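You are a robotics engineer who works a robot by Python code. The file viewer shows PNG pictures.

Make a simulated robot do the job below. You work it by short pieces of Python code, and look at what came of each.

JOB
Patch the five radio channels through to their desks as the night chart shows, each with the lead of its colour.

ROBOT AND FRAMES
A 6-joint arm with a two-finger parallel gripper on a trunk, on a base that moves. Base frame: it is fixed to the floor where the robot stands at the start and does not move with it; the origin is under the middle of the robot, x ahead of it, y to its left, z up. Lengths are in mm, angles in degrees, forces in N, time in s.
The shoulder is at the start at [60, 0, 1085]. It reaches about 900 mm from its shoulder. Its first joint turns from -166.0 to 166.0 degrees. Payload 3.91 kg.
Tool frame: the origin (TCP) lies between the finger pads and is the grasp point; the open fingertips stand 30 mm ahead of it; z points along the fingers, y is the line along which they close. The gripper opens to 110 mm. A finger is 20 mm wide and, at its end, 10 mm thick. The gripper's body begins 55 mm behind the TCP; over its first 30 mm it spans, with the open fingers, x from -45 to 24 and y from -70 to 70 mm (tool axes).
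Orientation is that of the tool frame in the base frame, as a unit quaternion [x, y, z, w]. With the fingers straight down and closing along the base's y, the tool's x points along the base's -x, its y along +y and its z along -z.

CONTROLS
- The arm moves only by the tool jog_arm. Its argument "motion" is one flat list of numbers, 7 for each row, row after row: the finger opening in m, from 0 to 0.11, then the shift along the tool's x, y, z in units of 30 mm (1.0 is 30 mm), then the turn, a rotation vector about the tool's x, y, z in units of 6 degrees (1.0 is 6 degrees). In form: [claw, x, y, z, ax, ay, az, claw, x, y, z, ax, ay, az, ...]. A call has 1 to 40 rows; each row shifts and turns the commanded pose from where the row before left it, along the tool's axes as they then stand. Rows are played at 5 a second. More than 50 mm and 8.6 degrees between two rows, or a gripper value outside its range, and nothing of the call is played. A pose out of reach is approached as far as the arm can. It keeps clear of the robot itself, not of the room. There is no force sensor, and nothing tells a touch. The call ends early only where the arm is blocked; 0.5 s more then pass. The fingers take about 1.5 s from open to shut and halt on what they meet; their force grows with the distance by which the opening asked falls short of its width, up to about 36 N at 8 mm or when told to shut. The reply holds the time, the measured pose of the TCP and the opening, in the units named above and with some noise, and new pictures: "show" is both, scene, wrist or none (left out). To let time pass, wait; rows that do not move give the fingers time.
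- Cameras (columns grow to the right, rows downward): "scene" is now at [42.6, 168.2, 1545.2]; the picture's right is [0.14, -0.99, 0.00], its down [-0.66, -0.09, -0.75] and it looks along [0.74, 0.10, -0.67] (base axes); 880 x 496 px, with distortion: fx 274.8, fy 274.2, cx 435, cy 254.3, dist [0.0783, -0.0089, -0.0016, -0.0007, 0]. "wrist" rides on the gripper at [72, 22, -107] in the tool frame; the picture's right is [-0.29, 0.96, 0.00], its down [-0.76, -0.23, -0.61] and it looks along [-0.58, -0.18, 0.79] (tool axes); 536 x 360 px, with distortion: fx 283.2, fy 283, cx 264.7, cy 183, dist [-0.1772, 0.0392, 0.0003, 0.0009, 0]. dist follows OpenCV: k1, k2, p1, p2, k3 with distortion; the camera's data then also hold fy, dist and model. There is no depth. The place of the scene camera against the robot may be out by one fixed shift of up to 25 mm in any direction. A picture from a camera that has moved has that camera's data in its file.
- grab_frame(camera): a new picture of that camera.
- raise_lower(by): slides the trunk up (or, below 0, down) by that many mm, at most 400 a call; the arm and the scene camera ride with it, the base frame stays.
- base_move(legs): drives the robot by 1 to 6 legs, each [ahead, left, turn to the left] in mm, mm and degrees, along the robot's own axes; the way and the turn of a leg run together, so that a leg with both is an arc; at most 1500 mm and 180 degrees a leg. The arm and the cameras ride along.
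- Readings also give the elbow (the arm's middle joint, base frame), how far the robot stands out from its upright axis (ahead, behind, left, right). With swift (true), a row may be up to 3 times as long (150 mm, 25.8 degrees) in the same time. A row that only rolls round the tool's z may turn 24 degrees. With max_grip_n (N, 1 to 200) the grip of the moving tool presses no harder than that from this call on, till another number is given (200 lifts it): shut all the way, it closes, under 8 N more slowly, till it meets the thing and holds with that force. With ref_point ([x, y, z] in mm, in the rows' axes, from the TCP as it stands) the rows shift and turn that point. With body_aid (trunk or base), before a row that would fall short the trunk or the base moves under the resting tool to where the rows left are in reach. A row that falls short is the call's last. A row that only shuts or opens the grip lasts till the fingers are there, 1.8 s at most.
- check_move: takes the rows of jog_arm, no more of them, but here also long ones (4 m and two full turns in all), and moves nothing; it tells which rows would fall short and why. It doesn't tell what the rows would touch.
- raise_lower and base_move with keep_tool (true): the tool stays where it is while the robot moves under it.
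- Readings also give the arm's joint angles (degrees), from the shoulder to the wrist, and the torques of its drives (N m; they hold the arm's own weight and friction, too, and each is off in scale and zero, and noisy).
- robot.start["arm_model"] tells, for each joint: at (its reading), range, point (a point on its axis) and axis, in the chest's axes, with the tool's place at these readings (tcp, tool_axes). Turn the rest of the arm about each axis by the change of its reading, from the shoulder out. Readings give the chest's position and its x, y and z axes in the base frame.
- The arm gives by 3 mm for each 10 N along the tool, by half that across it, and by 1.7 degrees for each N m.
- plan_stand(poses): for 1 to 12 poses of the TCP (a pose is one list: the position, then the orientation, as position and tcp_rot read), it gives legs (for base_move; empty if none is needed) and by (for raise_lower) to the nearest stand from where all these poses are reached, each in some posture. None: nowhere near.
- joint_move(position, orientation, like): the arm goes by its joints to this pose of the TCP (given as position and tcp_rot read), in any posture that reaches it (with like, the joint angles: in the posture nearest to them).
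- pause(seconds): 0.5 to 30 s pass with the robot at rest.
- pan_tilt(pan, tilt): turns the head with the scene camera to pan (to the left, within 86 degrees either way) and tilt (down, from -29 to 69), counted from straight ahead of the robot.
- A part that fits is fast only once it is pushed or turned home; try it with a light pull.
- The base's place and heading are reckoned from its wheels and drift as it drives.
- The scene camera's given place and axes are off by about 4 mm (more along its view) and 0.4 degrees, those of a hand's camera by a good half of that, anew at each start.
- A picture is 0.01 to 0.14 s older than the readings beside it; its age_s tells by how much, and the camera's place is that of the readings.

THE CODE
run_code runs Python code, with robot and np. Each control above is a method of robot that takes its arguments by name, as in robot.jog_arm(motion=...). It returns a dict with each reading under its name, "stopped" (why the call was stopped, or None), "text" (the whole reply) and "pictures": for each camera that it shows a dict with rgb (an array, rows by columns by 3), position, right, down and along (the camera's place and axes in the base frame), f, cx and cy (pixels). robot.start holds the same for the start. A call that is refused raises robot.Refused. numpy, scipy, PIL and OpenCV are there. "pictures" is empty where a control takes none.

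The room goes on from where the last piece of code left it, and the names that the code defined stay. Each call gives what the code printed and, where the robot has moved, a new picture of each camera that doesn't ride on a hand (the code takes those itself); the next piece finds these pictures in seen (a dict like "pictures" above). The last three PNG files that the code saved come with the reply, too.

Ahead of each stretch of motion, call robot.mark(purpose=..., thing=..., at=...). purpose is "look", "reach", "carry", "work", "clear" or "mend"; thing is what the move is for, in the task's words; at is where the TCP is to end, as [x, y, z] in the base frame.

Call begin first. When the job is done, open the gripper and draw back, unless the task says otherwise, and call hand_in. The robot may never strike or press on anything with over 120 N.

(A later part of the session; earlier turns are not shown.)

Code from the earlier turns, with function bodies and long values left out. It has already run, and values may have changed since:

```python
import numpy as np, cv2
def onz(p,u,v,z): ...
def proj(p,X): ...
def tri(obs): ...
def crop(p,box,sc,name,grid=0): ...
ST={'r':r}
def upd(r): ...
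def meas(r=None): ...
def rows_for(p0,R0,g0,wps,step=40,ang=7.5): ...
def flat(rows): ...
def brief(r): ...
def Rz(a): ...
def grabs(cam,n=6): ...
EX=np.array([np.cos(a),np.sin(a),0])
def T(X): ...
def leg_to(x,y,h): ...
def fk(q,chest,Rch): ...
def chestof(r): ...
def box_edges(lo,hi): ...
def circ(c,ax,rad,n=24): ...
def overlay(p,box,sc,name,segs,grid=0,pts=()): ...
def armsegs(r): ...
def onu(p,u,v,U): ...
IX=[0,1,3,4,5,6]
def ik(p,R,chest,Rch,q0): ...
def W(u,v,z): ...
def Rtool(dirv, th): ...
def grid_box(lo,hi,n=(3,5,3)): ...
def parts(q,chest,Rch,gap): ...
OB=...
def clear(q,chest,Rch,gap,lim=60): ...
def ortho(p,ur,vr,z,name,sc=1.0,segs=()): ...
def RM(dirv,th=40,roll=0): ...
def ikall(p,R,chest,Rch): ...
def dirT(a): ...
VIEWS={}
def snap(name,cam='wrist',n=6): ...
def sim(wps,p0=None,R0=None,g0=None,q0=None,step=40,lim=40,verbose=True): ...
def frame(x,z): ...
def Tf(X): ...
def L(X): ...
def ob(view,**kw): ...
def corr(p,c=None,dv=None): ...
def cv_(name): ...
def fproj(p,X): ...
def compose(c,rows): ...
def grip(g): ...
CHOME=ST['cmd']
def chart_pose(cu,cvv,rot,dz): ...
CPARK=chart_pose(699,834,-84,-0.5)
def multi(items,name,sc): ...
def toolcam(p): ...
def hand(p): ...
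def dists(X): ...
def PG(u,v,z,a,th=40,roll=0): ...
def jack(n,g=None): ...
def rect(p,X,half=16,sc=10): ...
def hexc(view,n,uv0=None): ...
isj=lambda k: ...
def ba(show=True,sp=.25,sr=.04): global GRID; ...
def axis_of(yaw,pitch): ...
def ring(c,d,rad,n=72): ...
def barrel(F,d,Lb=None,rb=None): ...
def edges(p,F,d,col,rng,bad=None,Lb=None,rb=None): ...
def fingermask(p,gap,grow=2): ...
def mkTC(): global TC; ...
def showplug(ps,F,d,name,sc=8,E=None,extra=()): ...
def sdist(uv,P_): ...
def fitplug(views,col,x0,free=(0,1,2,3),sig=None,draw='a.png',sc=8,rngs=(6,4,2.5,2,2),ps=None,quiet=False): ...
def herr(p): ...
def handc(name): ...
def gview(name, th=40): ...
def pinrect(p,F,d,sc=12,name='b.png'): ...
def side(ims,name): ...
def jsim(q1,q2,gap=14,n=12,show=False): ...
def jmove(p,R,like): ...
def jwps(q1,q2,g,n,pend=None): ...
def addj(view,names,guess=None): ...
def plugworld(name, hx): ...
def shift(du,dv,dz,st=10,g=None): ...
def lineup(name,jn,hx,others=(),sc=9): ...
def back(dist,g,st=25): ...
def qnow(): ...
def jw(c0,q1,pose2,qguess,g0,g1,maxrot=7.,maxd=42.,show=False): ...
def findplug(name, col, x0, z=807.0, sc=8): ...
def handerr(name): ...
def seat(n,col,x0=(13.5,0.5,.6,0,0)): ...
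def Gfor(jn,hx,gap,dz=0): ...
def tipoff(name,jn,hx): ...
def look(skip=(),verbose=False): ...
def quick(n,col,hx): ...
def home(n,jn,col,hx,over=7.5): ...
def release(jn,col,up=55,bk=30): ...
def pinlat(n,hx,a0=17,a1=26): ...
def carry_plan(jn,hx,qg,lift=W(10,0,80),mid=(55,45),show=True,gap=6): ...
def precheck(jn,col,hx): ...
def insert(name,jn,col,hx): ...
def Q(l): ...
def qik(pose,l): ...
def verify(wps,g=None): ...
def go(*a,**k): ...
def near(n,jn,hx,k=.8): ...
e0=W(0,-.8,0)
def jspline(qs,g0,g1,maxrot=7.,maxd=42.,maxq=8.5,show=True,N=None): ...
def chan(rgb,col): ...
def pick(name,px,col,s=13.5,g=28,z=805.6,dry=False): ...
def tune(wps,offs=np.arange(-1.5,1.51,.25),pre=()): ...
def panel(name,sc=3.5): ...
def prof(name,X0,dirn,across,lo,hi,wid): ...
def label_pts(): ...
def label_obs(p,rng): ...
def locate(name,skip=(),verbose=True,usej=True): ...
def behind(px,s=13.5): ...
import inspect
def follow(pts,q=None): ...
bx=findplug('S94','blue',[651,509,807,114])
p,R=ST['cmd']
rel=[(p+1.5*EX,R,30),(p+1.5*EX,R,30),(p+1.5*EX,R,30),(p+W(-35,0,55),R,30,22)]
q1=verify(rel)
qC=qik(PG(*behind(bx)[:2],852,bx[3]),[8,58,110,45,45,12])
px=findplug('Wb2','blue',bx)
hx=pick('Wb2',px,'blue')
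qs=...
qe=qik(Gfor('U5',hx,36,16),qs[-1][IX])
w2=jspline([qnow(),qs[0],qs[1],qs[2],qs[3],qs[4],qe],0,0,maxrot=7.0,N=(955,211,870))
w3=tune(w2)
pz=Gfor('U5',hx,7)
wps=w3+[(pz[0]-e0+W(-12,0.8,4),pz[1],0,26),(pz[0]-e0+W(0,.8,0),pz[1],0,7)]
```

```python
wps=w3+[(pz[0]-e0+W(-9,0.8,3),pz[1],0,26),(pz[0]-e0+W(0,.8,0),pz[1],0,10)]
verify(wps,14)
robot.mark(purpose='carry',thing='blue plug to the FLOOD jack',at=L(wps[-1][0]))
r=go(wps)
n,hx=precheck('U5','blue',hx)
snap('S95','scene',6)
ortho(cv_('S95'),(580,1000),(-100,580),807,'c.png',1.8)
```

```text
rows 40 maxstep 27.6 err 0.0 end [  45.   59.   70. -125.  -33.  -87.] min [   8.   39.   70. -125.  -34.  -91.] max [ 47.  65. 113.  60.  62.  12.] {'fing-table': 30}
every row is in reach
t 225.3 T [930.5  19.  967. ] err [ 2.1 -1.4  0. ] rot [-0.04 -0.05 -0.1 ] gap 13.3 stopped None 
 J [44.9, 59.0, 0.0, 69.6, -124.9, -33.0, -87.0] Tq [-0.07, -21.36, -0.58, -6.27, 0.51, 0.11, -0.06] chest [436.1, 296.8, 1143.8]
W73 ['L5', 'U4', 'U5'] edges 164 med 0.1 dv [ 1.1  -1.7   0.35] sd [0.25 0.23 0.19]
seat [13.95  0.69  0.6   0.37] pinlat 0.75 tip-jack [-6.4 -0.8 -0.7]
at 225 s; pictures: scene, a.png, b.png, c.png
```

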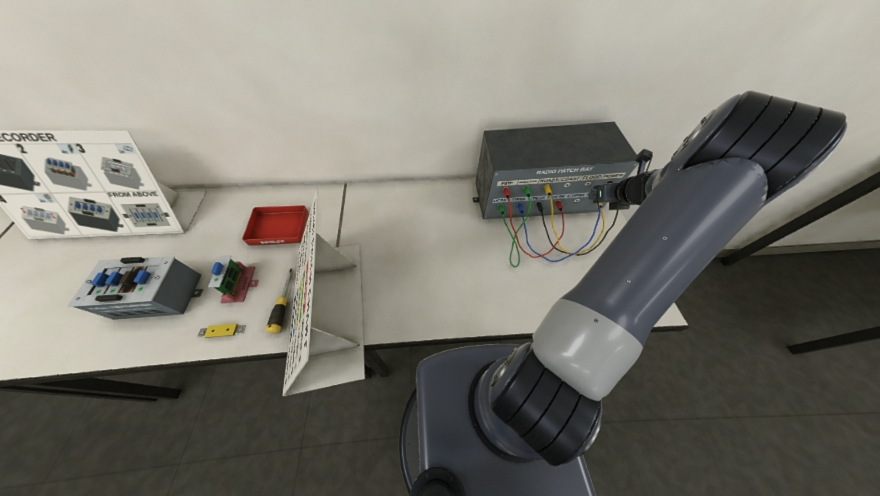

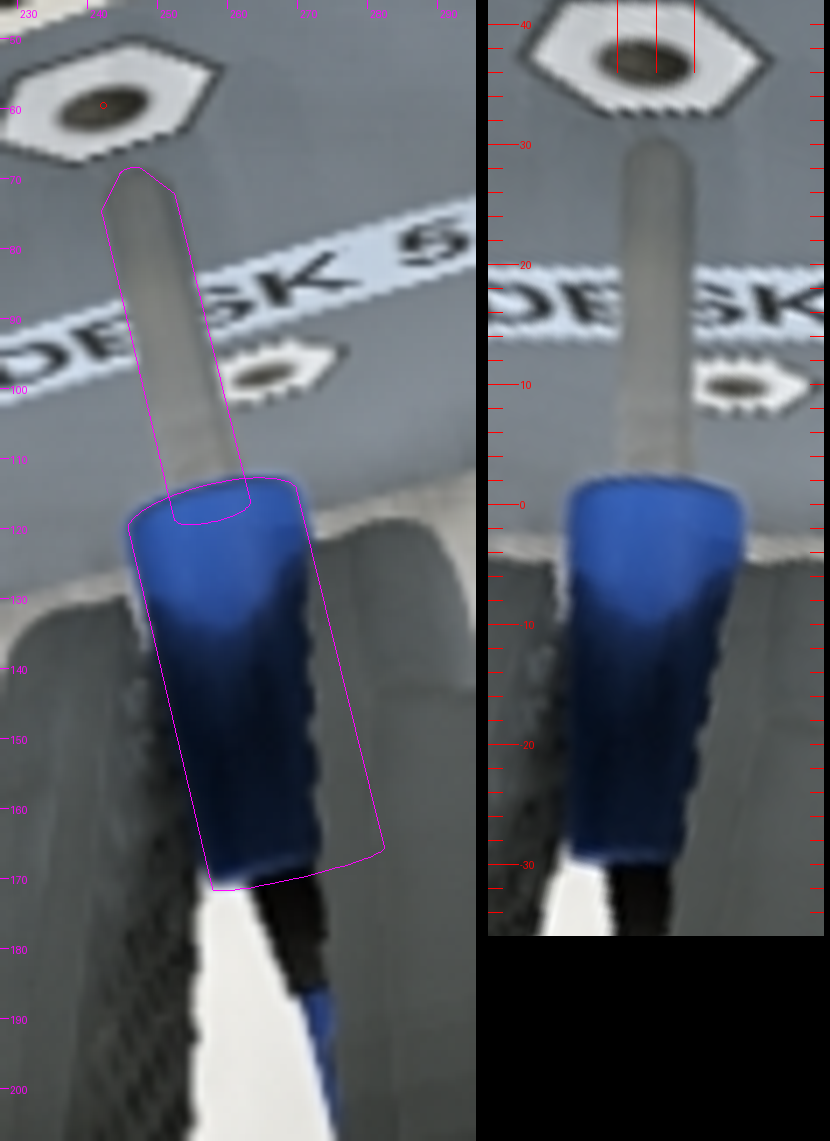

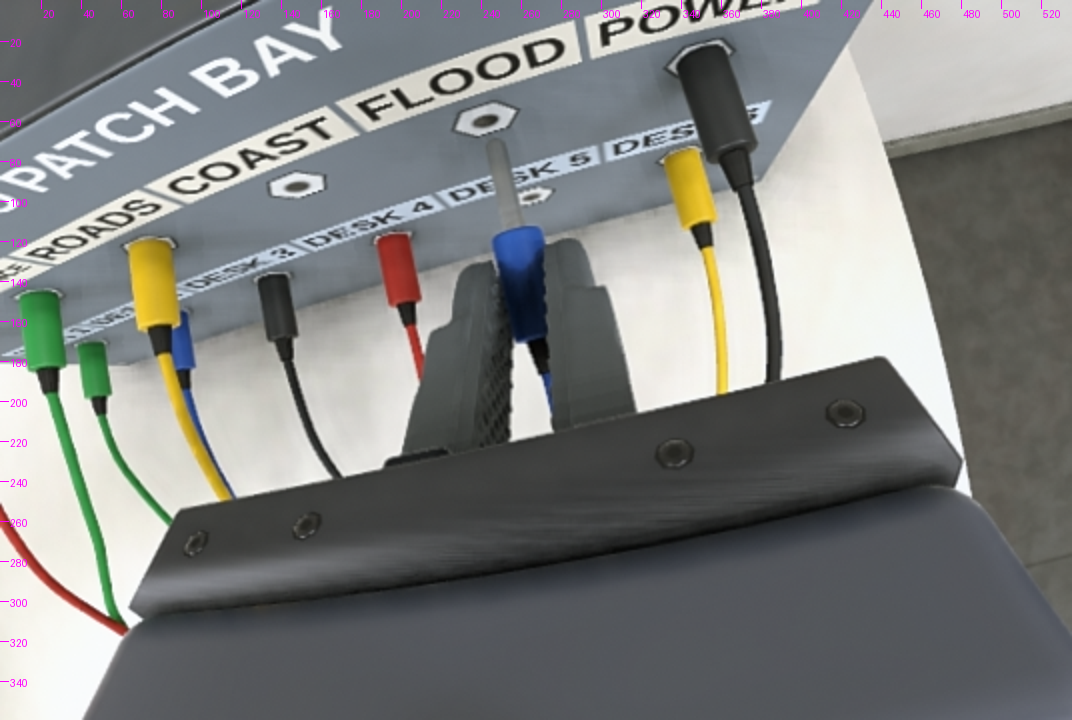

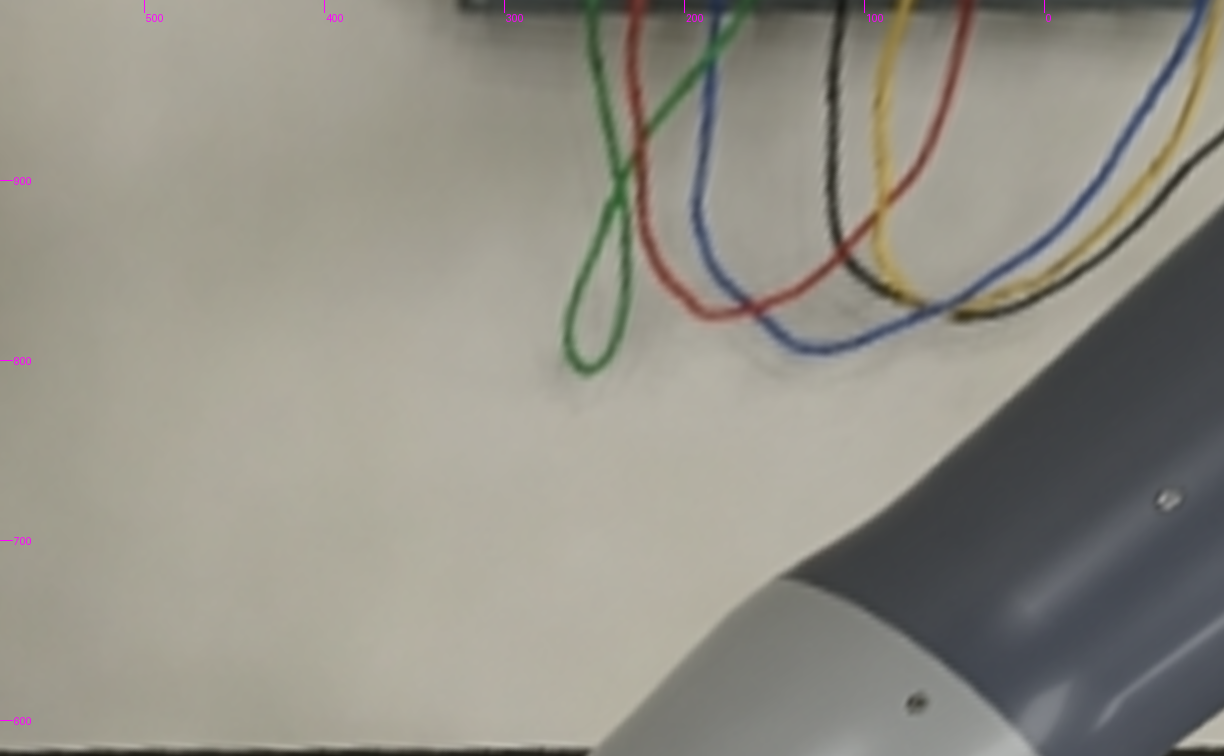

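```python
n=near(n,'U5',hx)
ok=insert(n,'U5','blue',hx);print(ok)
snap('S96','scene',8)
crop(VIEWS['S96'],(470,150,670,290),7,'b.png',20)
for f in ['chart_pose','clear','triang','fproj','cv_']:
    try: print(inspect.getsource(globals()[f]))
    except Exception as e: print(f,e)
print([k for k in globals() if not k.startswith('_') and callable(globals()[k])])
print(list(VIEWS))
```

```text
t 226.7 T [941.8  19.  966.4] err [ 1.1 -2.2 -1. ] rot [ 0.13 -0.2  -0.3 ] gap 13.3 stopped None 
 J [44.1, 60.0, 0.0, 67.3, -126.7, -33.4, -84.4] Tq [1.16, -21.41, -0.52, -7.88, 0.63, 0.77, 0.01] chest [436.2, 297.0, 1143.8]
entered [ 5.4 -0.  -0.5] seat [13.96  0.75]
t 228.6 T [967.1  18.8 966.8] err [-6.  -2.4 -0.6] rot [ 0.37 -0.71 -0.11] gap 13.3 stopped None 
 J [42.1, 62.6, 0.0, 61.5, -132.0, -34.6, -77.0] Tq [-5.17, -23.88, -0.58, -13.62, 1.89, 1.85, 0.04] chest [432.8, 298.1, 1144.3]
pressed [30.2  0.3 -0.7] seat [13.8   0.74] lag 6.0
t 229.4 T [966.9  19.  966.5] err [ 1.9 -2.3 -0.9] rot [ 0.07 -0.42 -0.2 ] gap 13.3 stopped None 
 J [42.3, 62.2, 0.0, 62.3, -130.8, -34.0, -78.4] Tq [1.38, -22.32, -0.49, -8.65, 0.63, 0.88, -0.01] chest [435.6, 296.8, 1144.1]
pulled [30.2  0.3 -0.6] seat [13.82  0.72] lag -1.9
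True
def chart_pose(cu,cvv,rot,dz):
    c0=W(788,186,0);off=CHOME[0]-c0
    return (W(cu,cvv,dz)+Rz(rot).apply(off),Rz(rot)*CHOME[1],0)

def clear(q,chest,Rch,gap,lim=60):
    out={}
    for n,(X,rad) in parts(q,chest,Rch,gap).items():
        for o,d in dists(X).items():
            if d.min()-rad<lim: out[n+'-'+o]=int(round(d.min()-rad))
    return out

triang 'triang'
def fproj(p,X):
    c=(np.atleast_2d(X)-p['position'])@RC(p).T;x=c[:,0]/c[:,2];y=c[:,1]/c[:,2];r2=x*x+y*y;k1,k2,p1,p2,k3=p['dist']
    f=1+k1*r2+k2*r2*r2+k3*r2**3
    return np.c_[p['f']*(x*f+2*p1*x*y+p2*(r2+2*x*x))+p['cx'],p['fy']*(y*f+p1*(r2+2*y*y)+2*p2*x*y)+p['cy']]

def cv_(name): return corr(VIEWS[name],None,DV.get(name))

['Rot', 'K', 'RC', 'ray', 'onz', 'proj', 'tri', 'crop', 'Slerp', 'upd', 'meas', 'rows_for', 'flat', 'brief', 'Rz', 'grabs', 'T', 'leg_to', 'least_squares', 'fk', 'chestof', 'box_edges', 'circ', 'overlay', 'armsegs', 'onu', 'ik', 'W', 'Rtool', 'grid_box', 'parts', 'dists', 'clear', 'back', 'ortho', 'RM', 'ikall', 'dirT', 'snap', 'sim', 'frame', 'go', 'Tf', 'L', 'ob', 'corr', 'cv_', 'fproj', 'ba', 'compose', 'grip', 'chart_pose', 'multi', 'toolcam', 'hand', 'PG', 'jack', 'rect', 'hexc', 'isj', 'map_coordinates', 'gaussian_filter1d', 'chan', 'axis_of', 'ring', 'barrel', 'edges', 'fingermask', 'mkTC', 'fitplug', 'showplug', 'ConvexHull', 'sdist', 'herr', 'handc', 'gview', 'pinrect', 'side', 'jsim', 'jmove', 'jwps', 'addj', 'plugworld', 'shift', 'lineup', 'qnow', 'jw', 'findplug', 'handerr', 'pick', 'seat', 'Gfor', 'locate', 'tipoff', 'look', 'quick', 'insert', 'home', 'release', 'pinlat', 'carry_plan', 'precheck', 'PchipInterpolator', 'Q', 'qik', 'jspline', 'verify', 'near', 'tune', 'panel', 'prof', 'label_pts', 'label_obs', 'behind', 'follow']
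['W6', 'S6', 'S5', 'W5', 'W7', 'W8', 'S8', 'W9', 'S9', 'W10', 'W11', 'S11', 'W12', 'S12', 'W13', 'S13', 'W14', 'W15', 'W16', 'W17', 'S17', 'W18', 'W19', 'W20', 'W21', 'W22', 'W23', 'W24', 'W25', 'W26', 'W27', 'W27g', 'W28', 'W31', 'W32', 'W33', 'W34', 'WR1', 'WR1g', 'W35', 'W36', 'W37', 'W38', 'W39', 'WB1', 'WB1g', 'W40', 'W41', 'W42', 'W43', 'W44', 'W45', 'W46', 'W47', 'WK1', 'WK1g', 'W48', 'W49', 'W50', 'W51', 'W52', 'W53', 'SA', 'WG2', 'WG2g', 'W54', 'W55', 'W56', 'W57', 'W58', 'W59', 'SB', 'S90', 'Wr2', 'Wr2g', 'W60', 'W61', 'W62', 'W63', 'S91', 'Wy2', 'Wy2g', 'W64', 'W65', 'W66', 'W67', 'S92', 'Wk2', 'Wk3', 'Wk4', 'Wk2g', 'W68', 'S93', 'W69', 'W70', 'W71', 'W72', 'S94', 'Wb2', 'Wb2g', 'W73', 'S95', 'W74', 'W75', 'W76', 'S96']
at 229 s; pictures: scene, a.png, b.png
```

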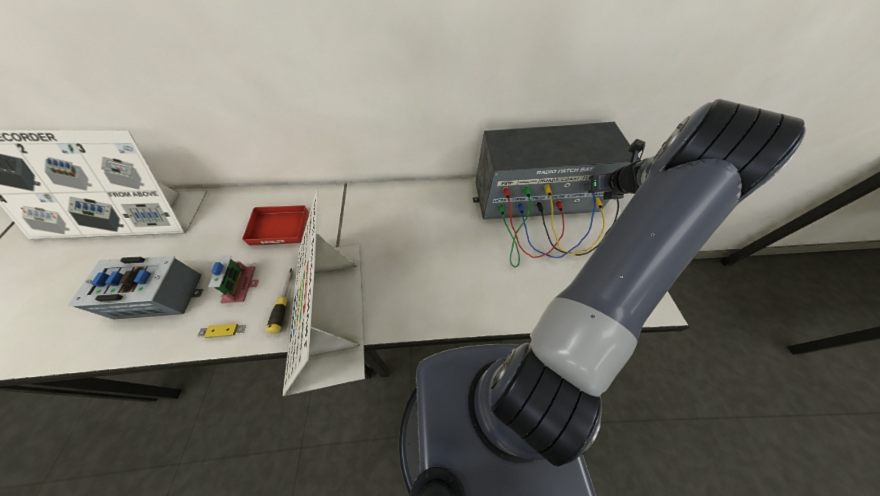

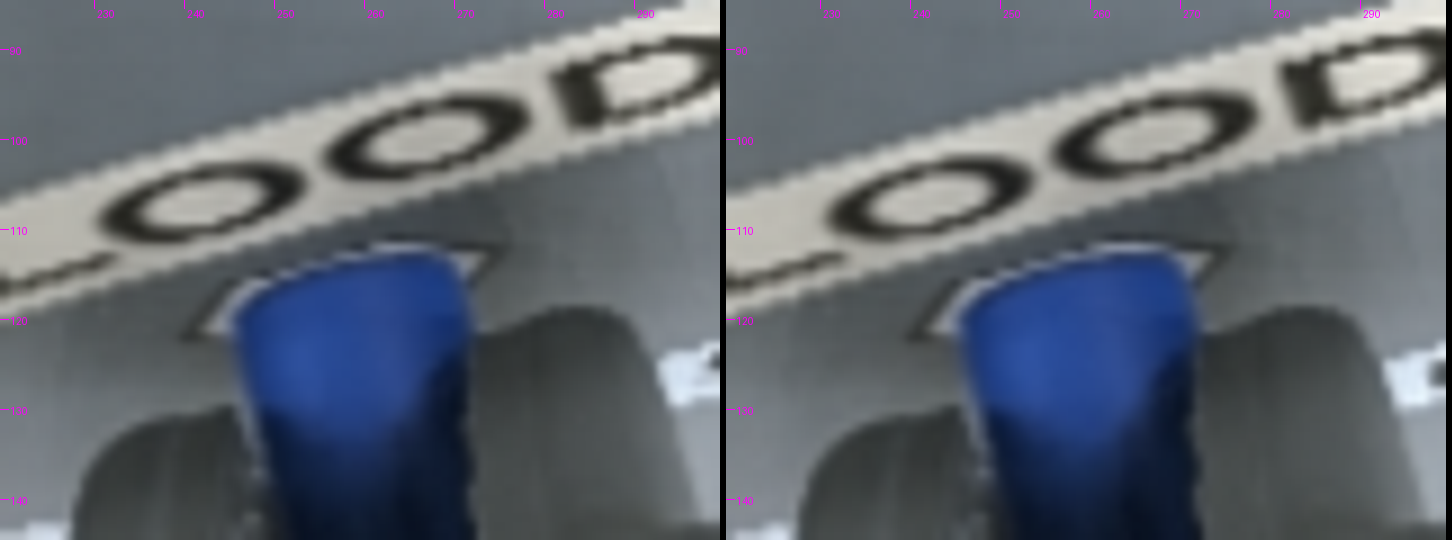

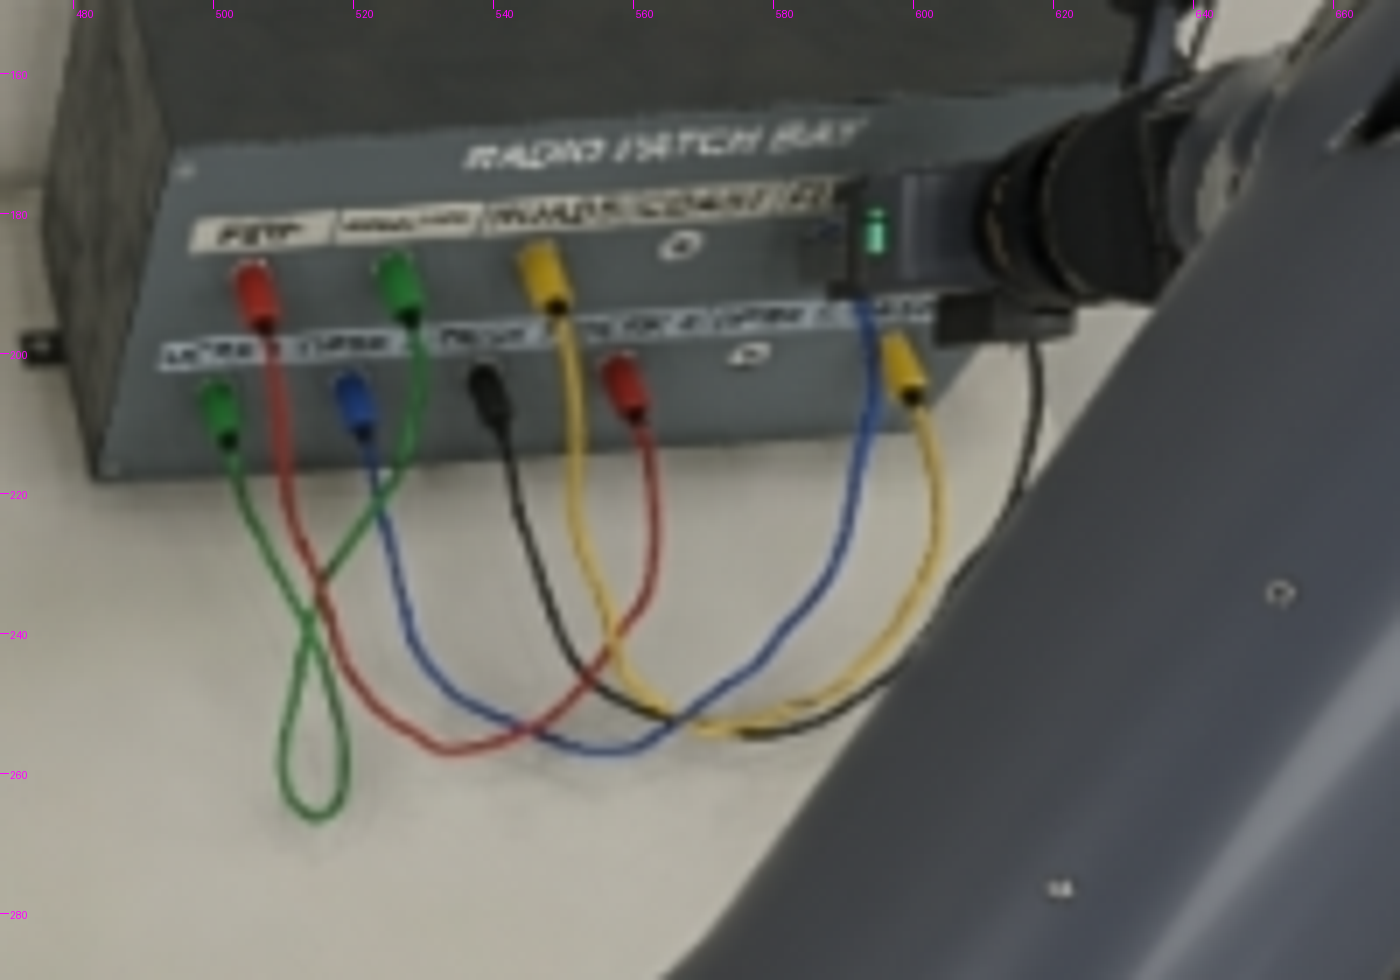

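```python
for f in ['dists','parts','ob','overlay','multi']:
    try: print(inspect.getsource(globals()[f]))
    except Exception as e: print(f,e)
print(OB, Tf(CPARK[0]), Tf(CHOME[0]), CHOME[1].as_matrix().round(3), CPARK[1].as_matrix().round(3))
multi([(VIEWS['S8'],(260,170,400,410)),(VIEWS['S96'],(260,170,400,410))],'a.png',5)
multi([(VIEWS['S5'],(400,100,720,380)),(VIEWS['S6'],(400,100,720,380))],'b.png',2.7)
multi([(VIEWS['W5'],(0,0,536,360)),(VIEWS['W6'],(0,0,536,360)),(VIEWS['W7'],(0,0,536,360))],'c.png',1.1)
```

```text
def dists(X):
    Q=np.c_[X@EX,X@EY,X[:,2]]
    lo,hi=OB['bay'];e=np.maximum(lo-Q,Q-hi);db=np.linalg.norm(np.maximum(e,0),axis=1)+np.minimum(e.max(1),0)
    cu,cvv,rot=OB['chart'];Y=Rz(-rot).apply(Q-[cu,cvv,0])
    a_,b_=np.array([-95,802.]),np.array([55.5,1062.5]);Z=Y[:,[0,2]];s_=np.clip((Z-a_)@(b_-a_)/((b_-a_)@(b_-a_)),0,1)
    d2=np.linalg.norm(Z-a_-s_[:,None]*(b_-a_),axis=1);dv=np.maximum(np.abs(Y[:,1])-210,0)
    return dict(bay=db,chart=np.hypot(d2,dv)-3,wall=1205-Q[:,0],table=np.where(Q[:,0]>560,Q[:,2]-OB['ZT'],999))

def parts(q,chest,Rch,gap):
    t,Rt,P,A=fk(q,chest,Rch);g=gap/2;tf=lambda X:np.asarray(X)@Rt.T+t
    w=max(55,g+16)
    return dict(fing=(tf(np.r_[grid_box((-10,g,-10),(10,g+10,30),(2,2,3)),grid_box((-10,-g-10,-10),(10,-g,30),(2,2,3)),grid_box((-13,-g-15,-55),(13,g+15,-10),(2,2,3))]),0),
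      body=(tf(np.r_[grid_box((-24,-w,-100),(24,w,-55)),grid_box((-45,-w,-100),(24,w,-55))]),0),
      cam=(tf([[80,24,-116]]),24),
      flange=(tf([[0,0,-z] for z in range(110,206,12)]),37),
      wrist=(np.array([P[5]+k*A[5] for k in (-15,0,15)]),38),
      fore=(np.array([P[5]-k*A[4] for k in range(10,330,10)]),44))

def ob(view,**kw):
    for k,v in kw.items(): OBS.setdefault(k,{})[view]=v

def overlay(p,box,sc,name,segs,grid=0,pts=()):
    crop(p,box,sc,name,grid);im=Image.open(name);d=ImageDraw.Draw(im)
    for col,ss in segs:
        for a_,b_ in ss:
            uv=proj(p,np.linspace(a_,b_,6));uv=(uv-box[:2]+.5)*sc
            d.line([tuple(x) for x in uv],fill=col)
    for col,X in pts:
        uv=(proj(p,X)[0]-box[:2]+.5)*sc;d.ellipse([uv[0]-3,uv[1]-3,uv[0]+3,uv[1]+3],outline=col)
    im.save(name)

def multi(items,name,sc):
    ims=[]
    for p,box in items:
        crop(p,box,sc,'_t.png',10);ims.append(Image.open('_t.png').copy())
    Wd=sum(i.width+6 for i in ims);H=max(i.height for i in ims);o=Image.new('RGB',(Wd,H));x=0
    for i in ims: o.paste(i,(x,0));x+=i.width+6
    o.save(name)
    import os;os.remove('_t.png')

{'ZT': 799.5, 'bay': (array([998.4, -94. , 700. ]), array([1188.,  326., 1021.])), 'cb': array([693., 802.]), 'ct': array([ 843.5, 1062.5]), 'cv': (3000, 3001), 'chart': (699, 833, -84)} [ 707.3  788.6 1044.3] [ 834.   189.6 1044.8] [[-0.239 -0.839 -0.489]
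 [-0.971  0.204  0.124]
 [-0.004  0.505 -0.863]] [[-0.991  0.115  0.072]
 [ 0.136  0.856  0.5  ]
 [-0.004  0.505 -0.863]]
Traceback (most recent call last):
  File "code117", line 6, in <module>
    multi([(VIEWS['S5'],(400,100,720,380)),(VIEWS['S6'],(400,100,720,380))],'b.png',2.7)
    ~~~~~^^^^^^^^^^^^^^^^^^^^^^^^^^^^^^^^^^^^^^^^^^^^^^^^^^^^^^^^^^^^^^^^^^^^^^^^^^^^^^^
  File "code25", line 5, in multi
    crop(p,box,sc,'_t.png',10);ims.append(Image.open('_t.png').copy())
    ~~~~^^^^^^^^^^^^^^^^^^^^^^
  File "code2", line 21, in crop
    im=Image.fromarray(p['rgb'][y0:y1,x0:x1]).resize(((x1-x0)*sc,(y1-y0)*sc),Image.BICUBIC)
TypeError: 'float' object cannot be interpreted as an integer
at 229 s; pictures: a.png
```

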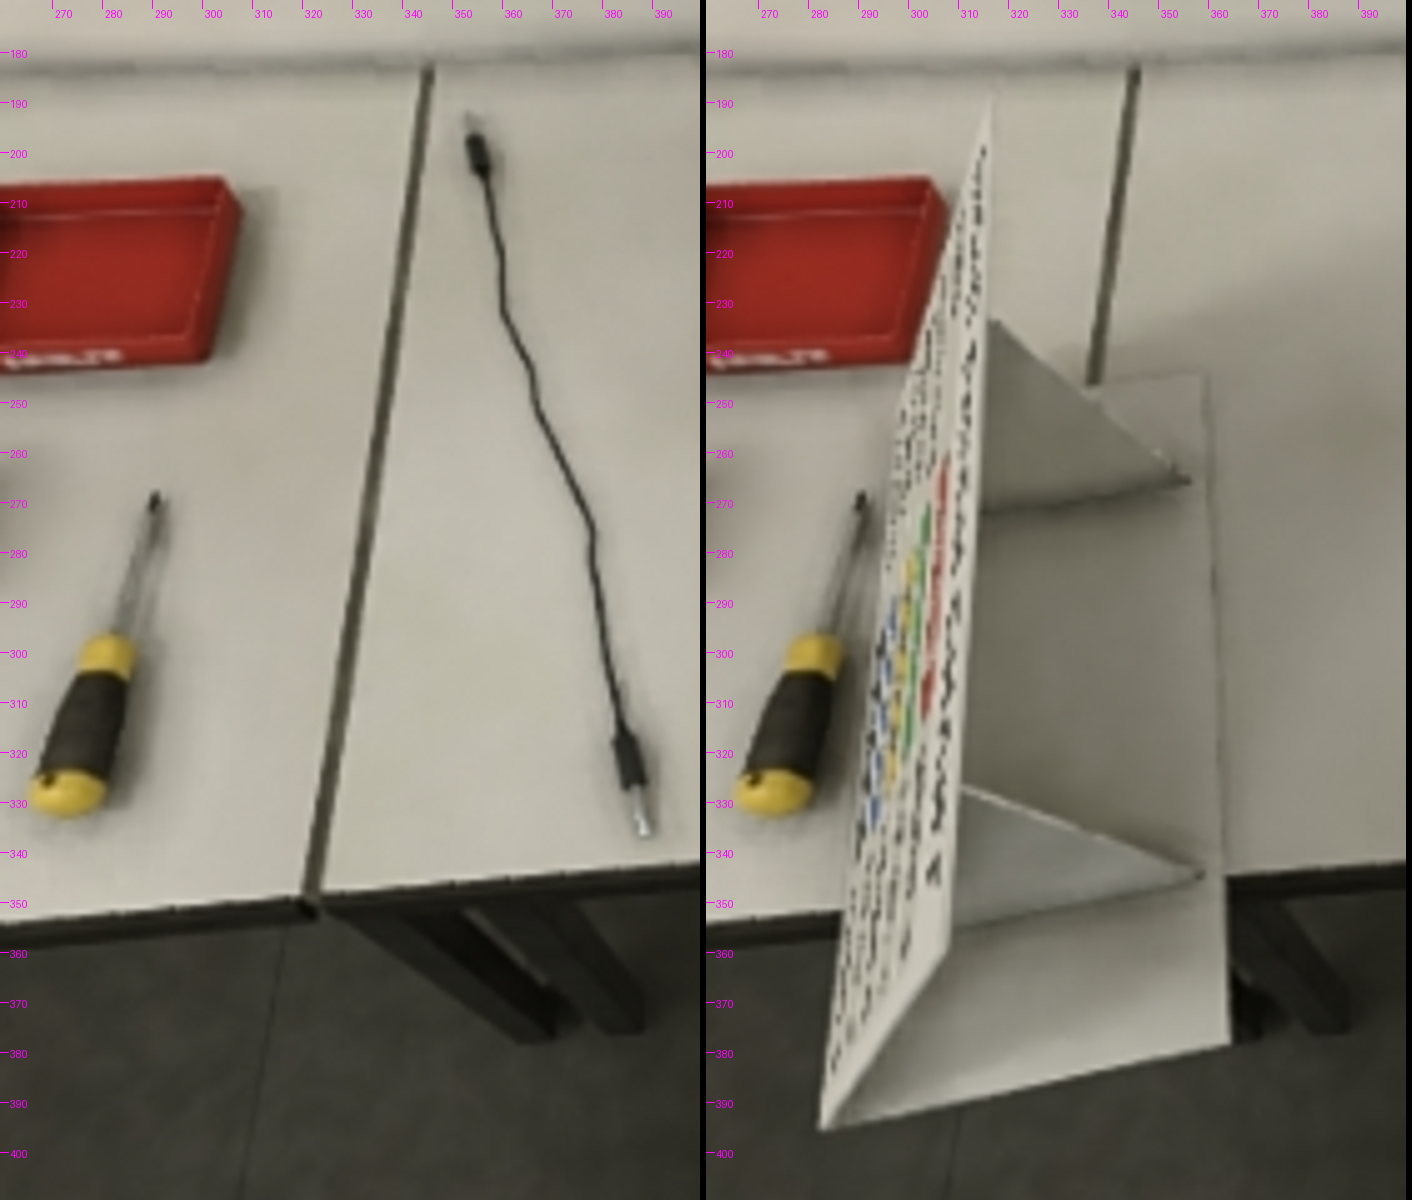

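```python
p=cv_('S96')
def loc(X,c=(699,833,-84)):
    T_=Tf(X);return Rz(-c[2]).apply([T_[0]-c[0],T_[1]-c[1],T_[2]])
for nm,uv,z in [('foot rear far',(359.3,244),802),('foot rear near',(364.3,378),802),('foot front near',(282,395.5),802),('gusset far tip',(356.5,265.7),803),('gusset near tip',(359,344.5),803),('top far',(316.7,189),1062.5),('top near',(308,360),1062.5)]:
    X=onz(p,*uv,z) if onz.__code__.co_argcount==4 else onz(p,uv,z)
    print(nm,Tf(X).round(1),loc(X).round(1))
multi([(VIEWS['S11'],(260,170,400,410)),(VIEWS['S96'],(260,170,400,410))],'a.png',4)
multi([(VIEWS['S6'],(400,100,720,380)),(VIEWS['S8'],(400,100,720,380))],'b.png',3)
multi([(VIEWS['W8'],(0,0,536,360)),(VIEWS['W9'],(0,0,536,360)),(VIEWS['W10'],(0,0,536,360))],'c.png',1)
for k in ['W5','W6','W7','W8','W9','W10','S6','S8','S9','S11']:
    print(k,VIEWS[k].get('r',{}).get('t'),Tf(np.array(VIEWS[k]['r']['position'])).round(1) if 'r' in VIEWS[k] else None, VIEWS[k].get('r',{}).get('finger_gap'))
```

```text
foot rear far [917.3 754.8 802. ] [100.6 208.9 802. ]
foot rear near [501.5 708.8 802. ] [ 102.9 -209.4  802. ]
foot front near [480.4 903.  802. ] [ -92.5 -210.1  802. ]
gusset far tip [833.  757.1 803. ] [ 89.5 125.3 803. ]
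gusset near tip [585.4 729.3 803. ] [  91.3 -123.8  803. ]
top far [ 911.7  798.  1062.5] [  57.   207.9 1062.5]
top near [ 499.1  749.4 1062.5] [  62.2 -207.5 1062.5]
W5 14.5 [ 631.9  169.1 1251. ] 49.9
W6 18.5 [ 848.7  177.  1185.5] 49.9
W7 20.7 [ 833.7  188.3 1043.5] 36.3
W8 22.3 [ 832.4  187.7 1049.8] 2.7
W9 27.4 [ 706.9  776.9 1086.3] 2.7
W10 30.3 [ 707.2  787.8 1042.6] 29.8
S6 18.5 [ 848.7  177.  1185.5] 49.9
S8 22.3 [ 832.4  187.7 1049.8] 2.7
S9 27.4 [ 706.9  776.9 1086.3] 2.7
S11 31.4 [ 711.2  745.4 1113.1] 29.8
at 229 s; pictures: a.png, b.png, c.png
```

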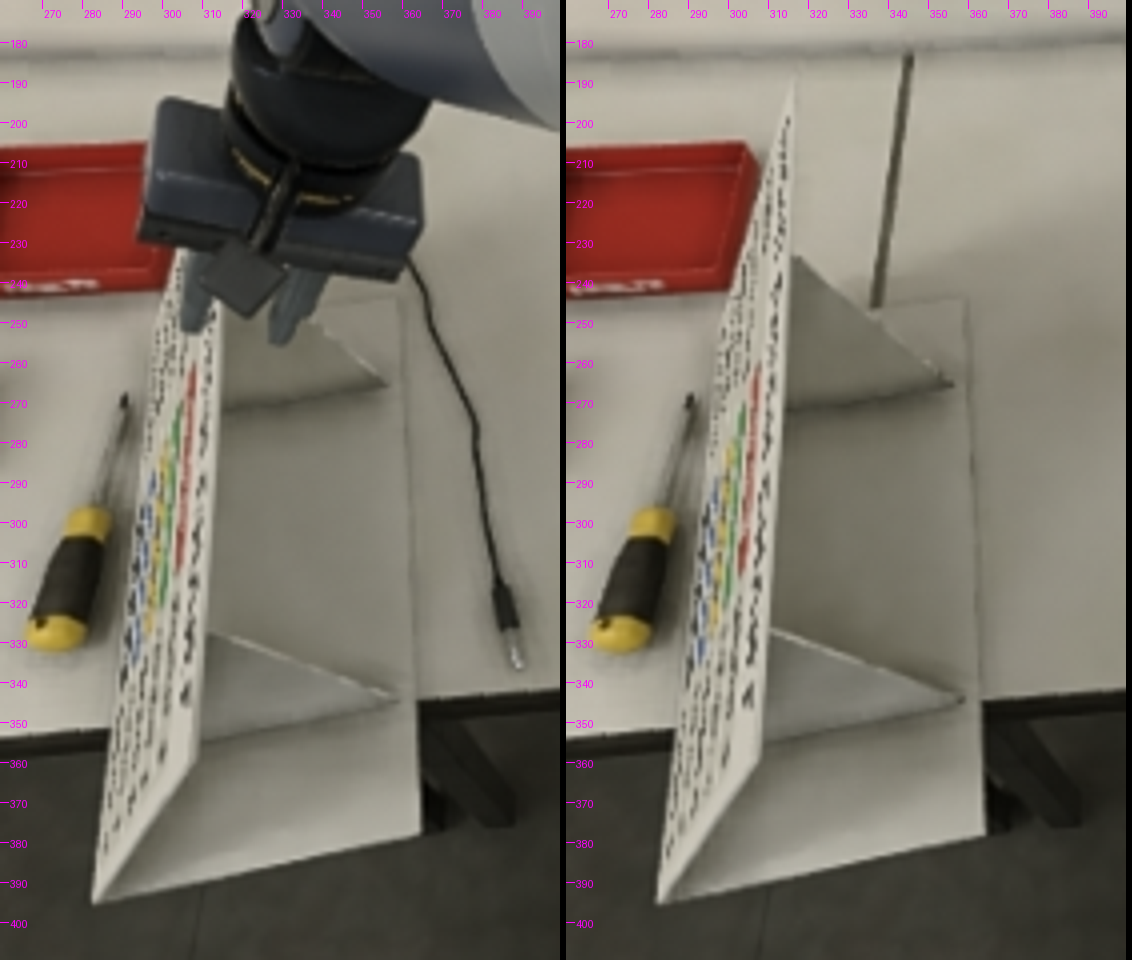

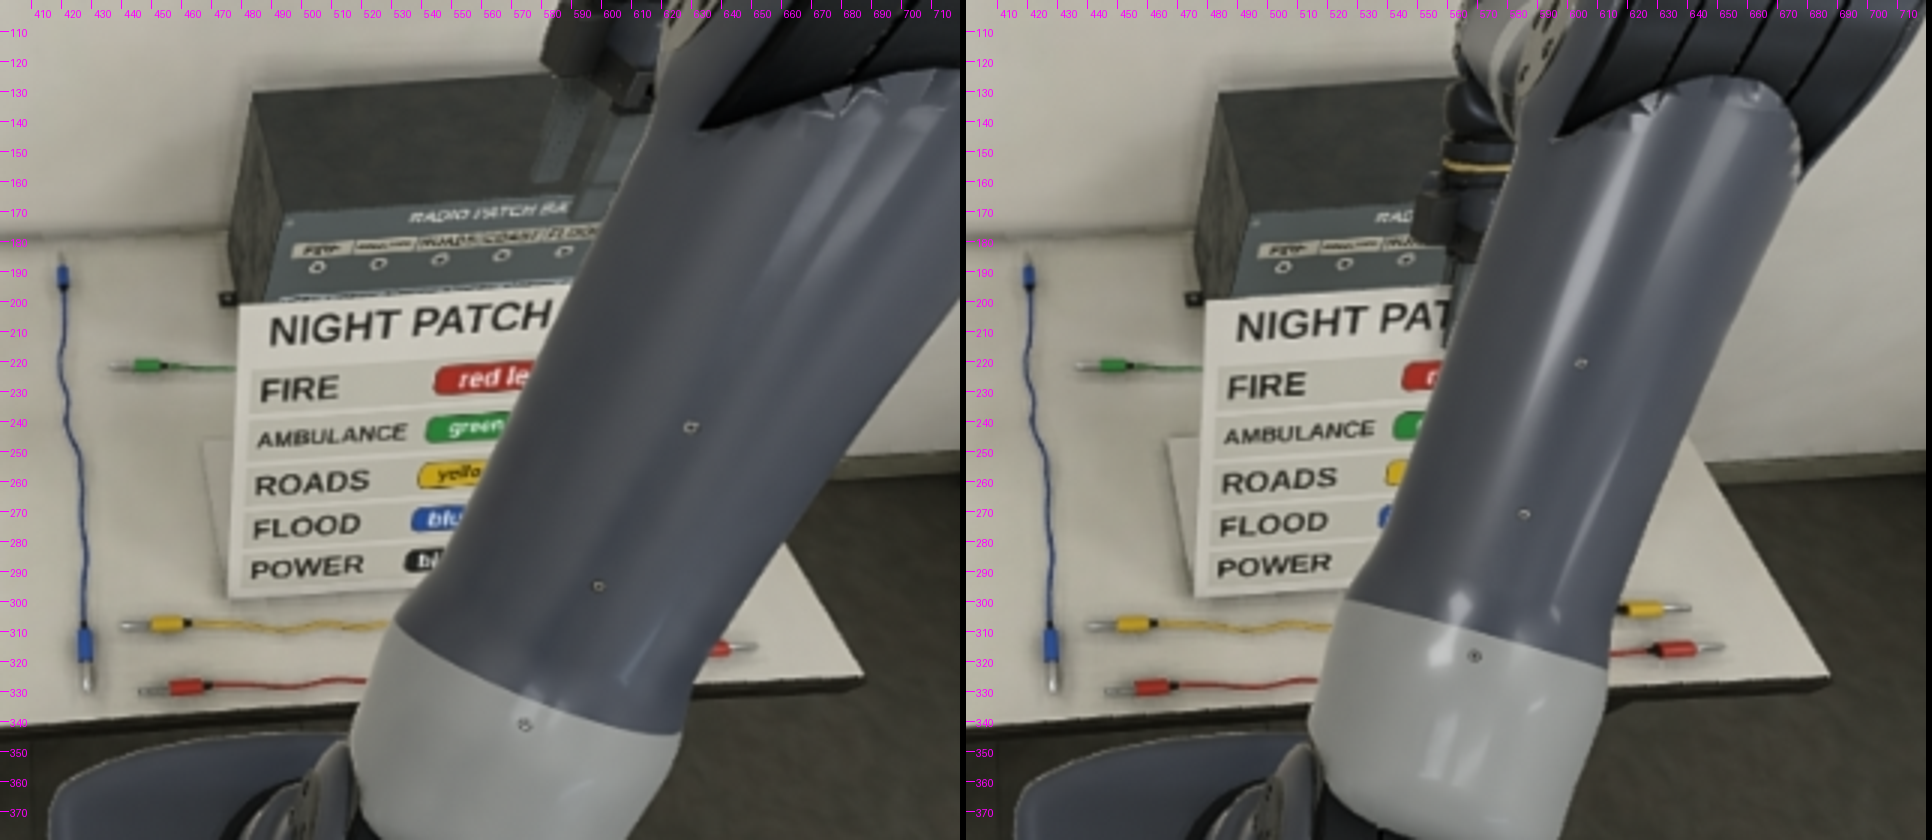

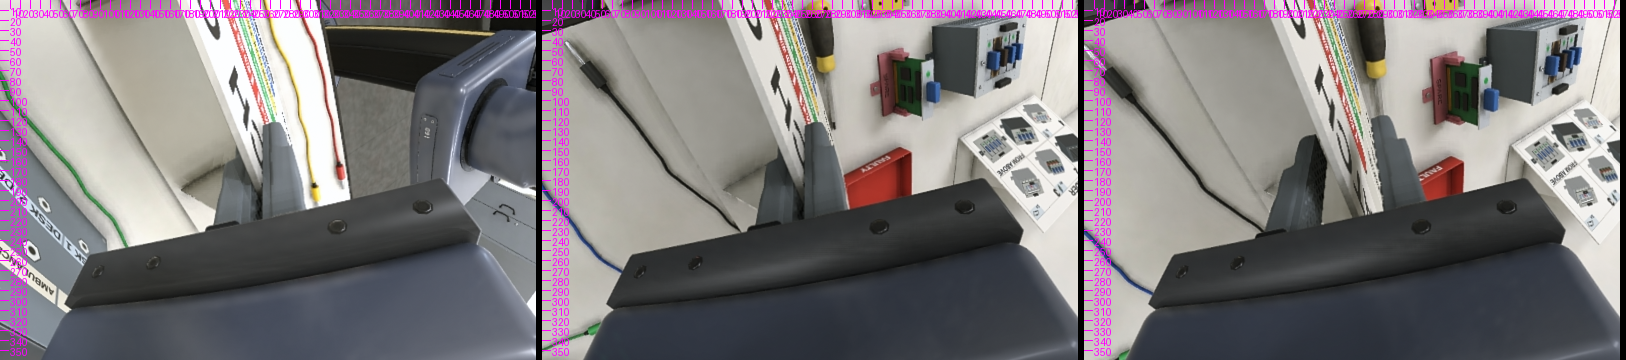

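```python
p,R=ST['cmd']
rel=[(p+1.5*EX,R,30),(p+1.5*EX,R,30),(p+1.5*EX,R,30),(p+W(-35,0,55),R,30,22)]
q1=verify(rel);print(q1.round())
zc=CPARK[1].apply([0,0,1.])
qP=qik((CPARK[0]-75*zc,CPARK[1]),[-37,25,96,35,48,10]);print(qP.round())
qP2=qik((CPARK[0]-75*zc+W(25,-110,25),CPARK[1]),[-30,25,96,35,48,10]);print(qP2.round())
w2=jspline([q1,Q([30,38,88,-108,-5,-72]),Q([-2,24,100,-35,34,-30]),qP],30,34)
ch=chestof(ST['r'])
for i,w in enumerate(w2):
    if i%3==0: print(i,Tf(w[0]).round(),[round(x,2) for x in Tf(w[1].apply([0,0,1.]))])
```

```text
rows 7 maxstep 2.3 err 0.0 end [  45.   53.   70. -131.  -36.  -79.] min [  42.   53.   63. -131.  -36.  -80.] max [  45.   62.   70. -129.  -33.  -79.] {'fing-bay': 5}
every row is in reach
[  45.   53.    0.   70. -131.  -36.  -79.]
[-38.  26.   0.  96.  35.  47.  11.]
[-22.  18.   0. 101.  35.  57.  -2.]
   [ 972.   57. 1044.] dir -11 pitch 7 [  38.   45.   80. -121.  -21.  -77.] 
   [ 978.   91. 1078.] dir -23 pitch 12 [  32.   39.   87. -111.   -8.  -73.] 
   [ 981.  123. 1102.] dir -36 pitch 14 [ 25.  35.  91. -99.   2. -68.] 
   [ 974.  150. 1113.] dir -49 pitch 12 [ 21.  32.  93. -88.  10. -63.] 
   [ 962.  177. 1116.] dir -60 pitch 7 [ 16.  30.  95. -78.  16. -57.] 
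   [ 948.  207. 1113.] dir -70 pitch 0 [ 12.  28.  97. -68.  21. -50.] 
   [ 931.  242. 1105.] dir -80 pitch -9 [  8.  26.  99. -58.  26. -44.] 
   [ 915.  284. 1094.] dir -88 pitch -20 [  3.  25. 100. -47.  30. -37.] 
   [ 899.  336. 1079.] dir -97 pitch -31 [ -1.  24. 100. -36.  34. -31.] 
   [ 882.  400. 1065.] dir -108 pitch -41 [ -7.  24. 100. -25.  37. -24.] 
   [ 858.  468. 1054.] dir -124 pitch -50 [-13.  24. 100. -13.  40. -17.] 
   [ 827.  539. 1049.] dir -146 pitch -54 [-19.  24. 100.  -1.  42. -10.] 
   [ 791.  614. 1051.] dir -168 pitch -51 [-25.  24.  99.  11.  44.  -3.] 
   [ 751.  690. 1063.] dir 175 pitch -44 [-32.  25.  98.  23.  46.   4.] 
   [ 710.  766. 1083.] dir 163 pitch -34 [-38.  26.  96.  35.  47.  11.] 
rows 30 {'fing-bay': 26, 'fing-chart': 26} J5 near 0 [np.float64(-7.6), np.float64(-2.6), np.float64(2.1), np.float64(6.0)]
0 [ 944.   41. 1044.] [np.float64(0.7), np.float64(-0.1), np.float64(-0.7)]
3 [ 956.   99. 1096.] [np.float64(0.7), np.float64(-0.3), np.float64(-0.6)]
6 [ 957.  149. 1126.] [np.float64(0.7), np.float64(-0.4), np.float64(-0.6)]
9 [ 942.  191. 1134.] [np.float64(0.7), np.float64(-0.5), np.float64(-0.6)]
12 [ 922.  238. 1130.] [np.float64(0.6), np.float64(-0.5), np.float64(-0.7)]
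15 [ 900.  296. 1116.] [np.float64(0.5), np.float64(-0.4), np.float64(-0.8)]
18 [ 878.  375. 1098.] [np.float64(0.4), np.float64(-0.3), np.float64(-0.9)]
21 [ 848.  470. 1082.] [np.float64(0.3), np.float64(-0.1), np.float64(-0.9)]
24 [ 804.  572. 1078.] [np.float64(0.2), np.float64(0.1), np.float64(-1.0)]
27 [ 750.  679. 1091.] [np.float64(0.0), np.float64(0.4), np.float64(-0.9)]
at 229 s; pictures: scene
```

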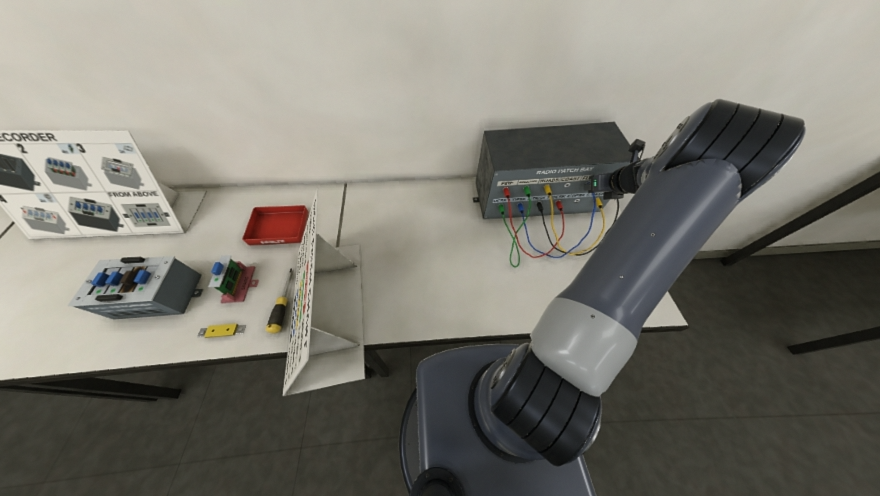

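```python
w2=jspline([q1,Q([34,39,96,-108,-5,-72]),Q([0,20,108,-35,34,-30]),qP],30,34)
r=release('U5','blue',55,35)
snap('W80');crop(VIEWS['W80'],(0,0,536,360),3,'a.png',0)
w3=tune(w2)
wps=w3+[(CPARK[0]-15*zc,CPARK[1],34,22),(CPARK[0],CPARK[1],34,10)]
verify(wps)
```

```text
[ 932.   58. 1002.] dir -13 pitch 2 [  40.   46.   85. -121.  -20.  -77.] 
   [ 910.   86. 1011.] dir -27 pitch 3 [  35.   40.   95. -111.   -8.  -73.] 
   [ 909.  107. 1038.] dir -40 pitch 5 [ 30.  35.  99. -99.   2. -68.] 
   [ 904.  130. 1058.] dir -53 pitch 5 [ 25.  32. 102. -88.  10. -63.] 
   [ 894.  157. 1071.] dir -64 pitch 2 [ 20.  28. 104. -78.  16. -57.] 
   [ 882.  188. 1077.] dir -74 pitch -4 [ 16.  25. 105. -68.  21. -50.] 
   [ 869.  226. 1078.] dir -84 pitch -11 [ 11.  23. 107. -57.  26. -44.] 
   [ 856.  270. 1072.] dir -93 pitch -21 [  6.  21. 108. -46.  30. -37.] 
   [ 842.  323. 1061.] dir -102 pitch -31 [  0.  20. 108. -35.  34. -30.] 
   [ 827.  386. 1049.] dir -114 pitch -40 [ -6.  20. 108. -24.  37. -23.] 
   [ 809.  453. 1043.] dir -130 pitch -48 [-12.  20. 107. -12.  40. -16.] 
   [ 788.  527. 1043.] dir -150 pitch -51 [-18.  21. 105.   0.  43.  -9.] 
   [ 764.  606. 1050.] dir -171 pitch -49 [-25.  22. 103.  12.  45.  -2.] 
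   [ 737.  687. 1065.] dir 173 pitch -43 [-32.  23. 100.  24.  46.   5.] 
   [ 710.  766. 1083.] dir 163 pitch -34 [-38.  26.  96.  35.  47.  11.] 
rows 30 {'fing-bay': 44, 'fing-chart': 26} J5 near 0 [np.float64(-7.5), np.float64(-2.5), np.float64(2.2), np.float64(6.0)]
t 231.4 T [ 931.    18.5 1022.2] err [ 0.9 -2.8 -0.2] rot [ 0.03 -0.42 -0.09] gap 30.5 stopped None 
 J [44.8, 53.4, 0.0, 68.9, -132.5, -37.1, -77.8] Tq [-0.32, -19.8, -0.63, -7.32, 0.36, 0.07, 0.04] chest [435.5, 296.7, 1144.2]
-1.50- -1.25- -1.00+ -0.75+ -0.50+ -0.25+ 0.00- 0.25- 0.50- 0.75- 1.00- 1.25- 1.50-
offset -0.625 width 4
rows 35 maxstep 33.2 err 0.0 end [-43.  35.  95.  40.  38.   7.] min [ -43.   20.   70. -131.  -36.  -86.] max [ 45.  53. 108.  40.  47.  11.] {'fing-chart': 14, 'body-chart': 31}
every row is in reach
at 231 s; pictures: scene, a.png
```

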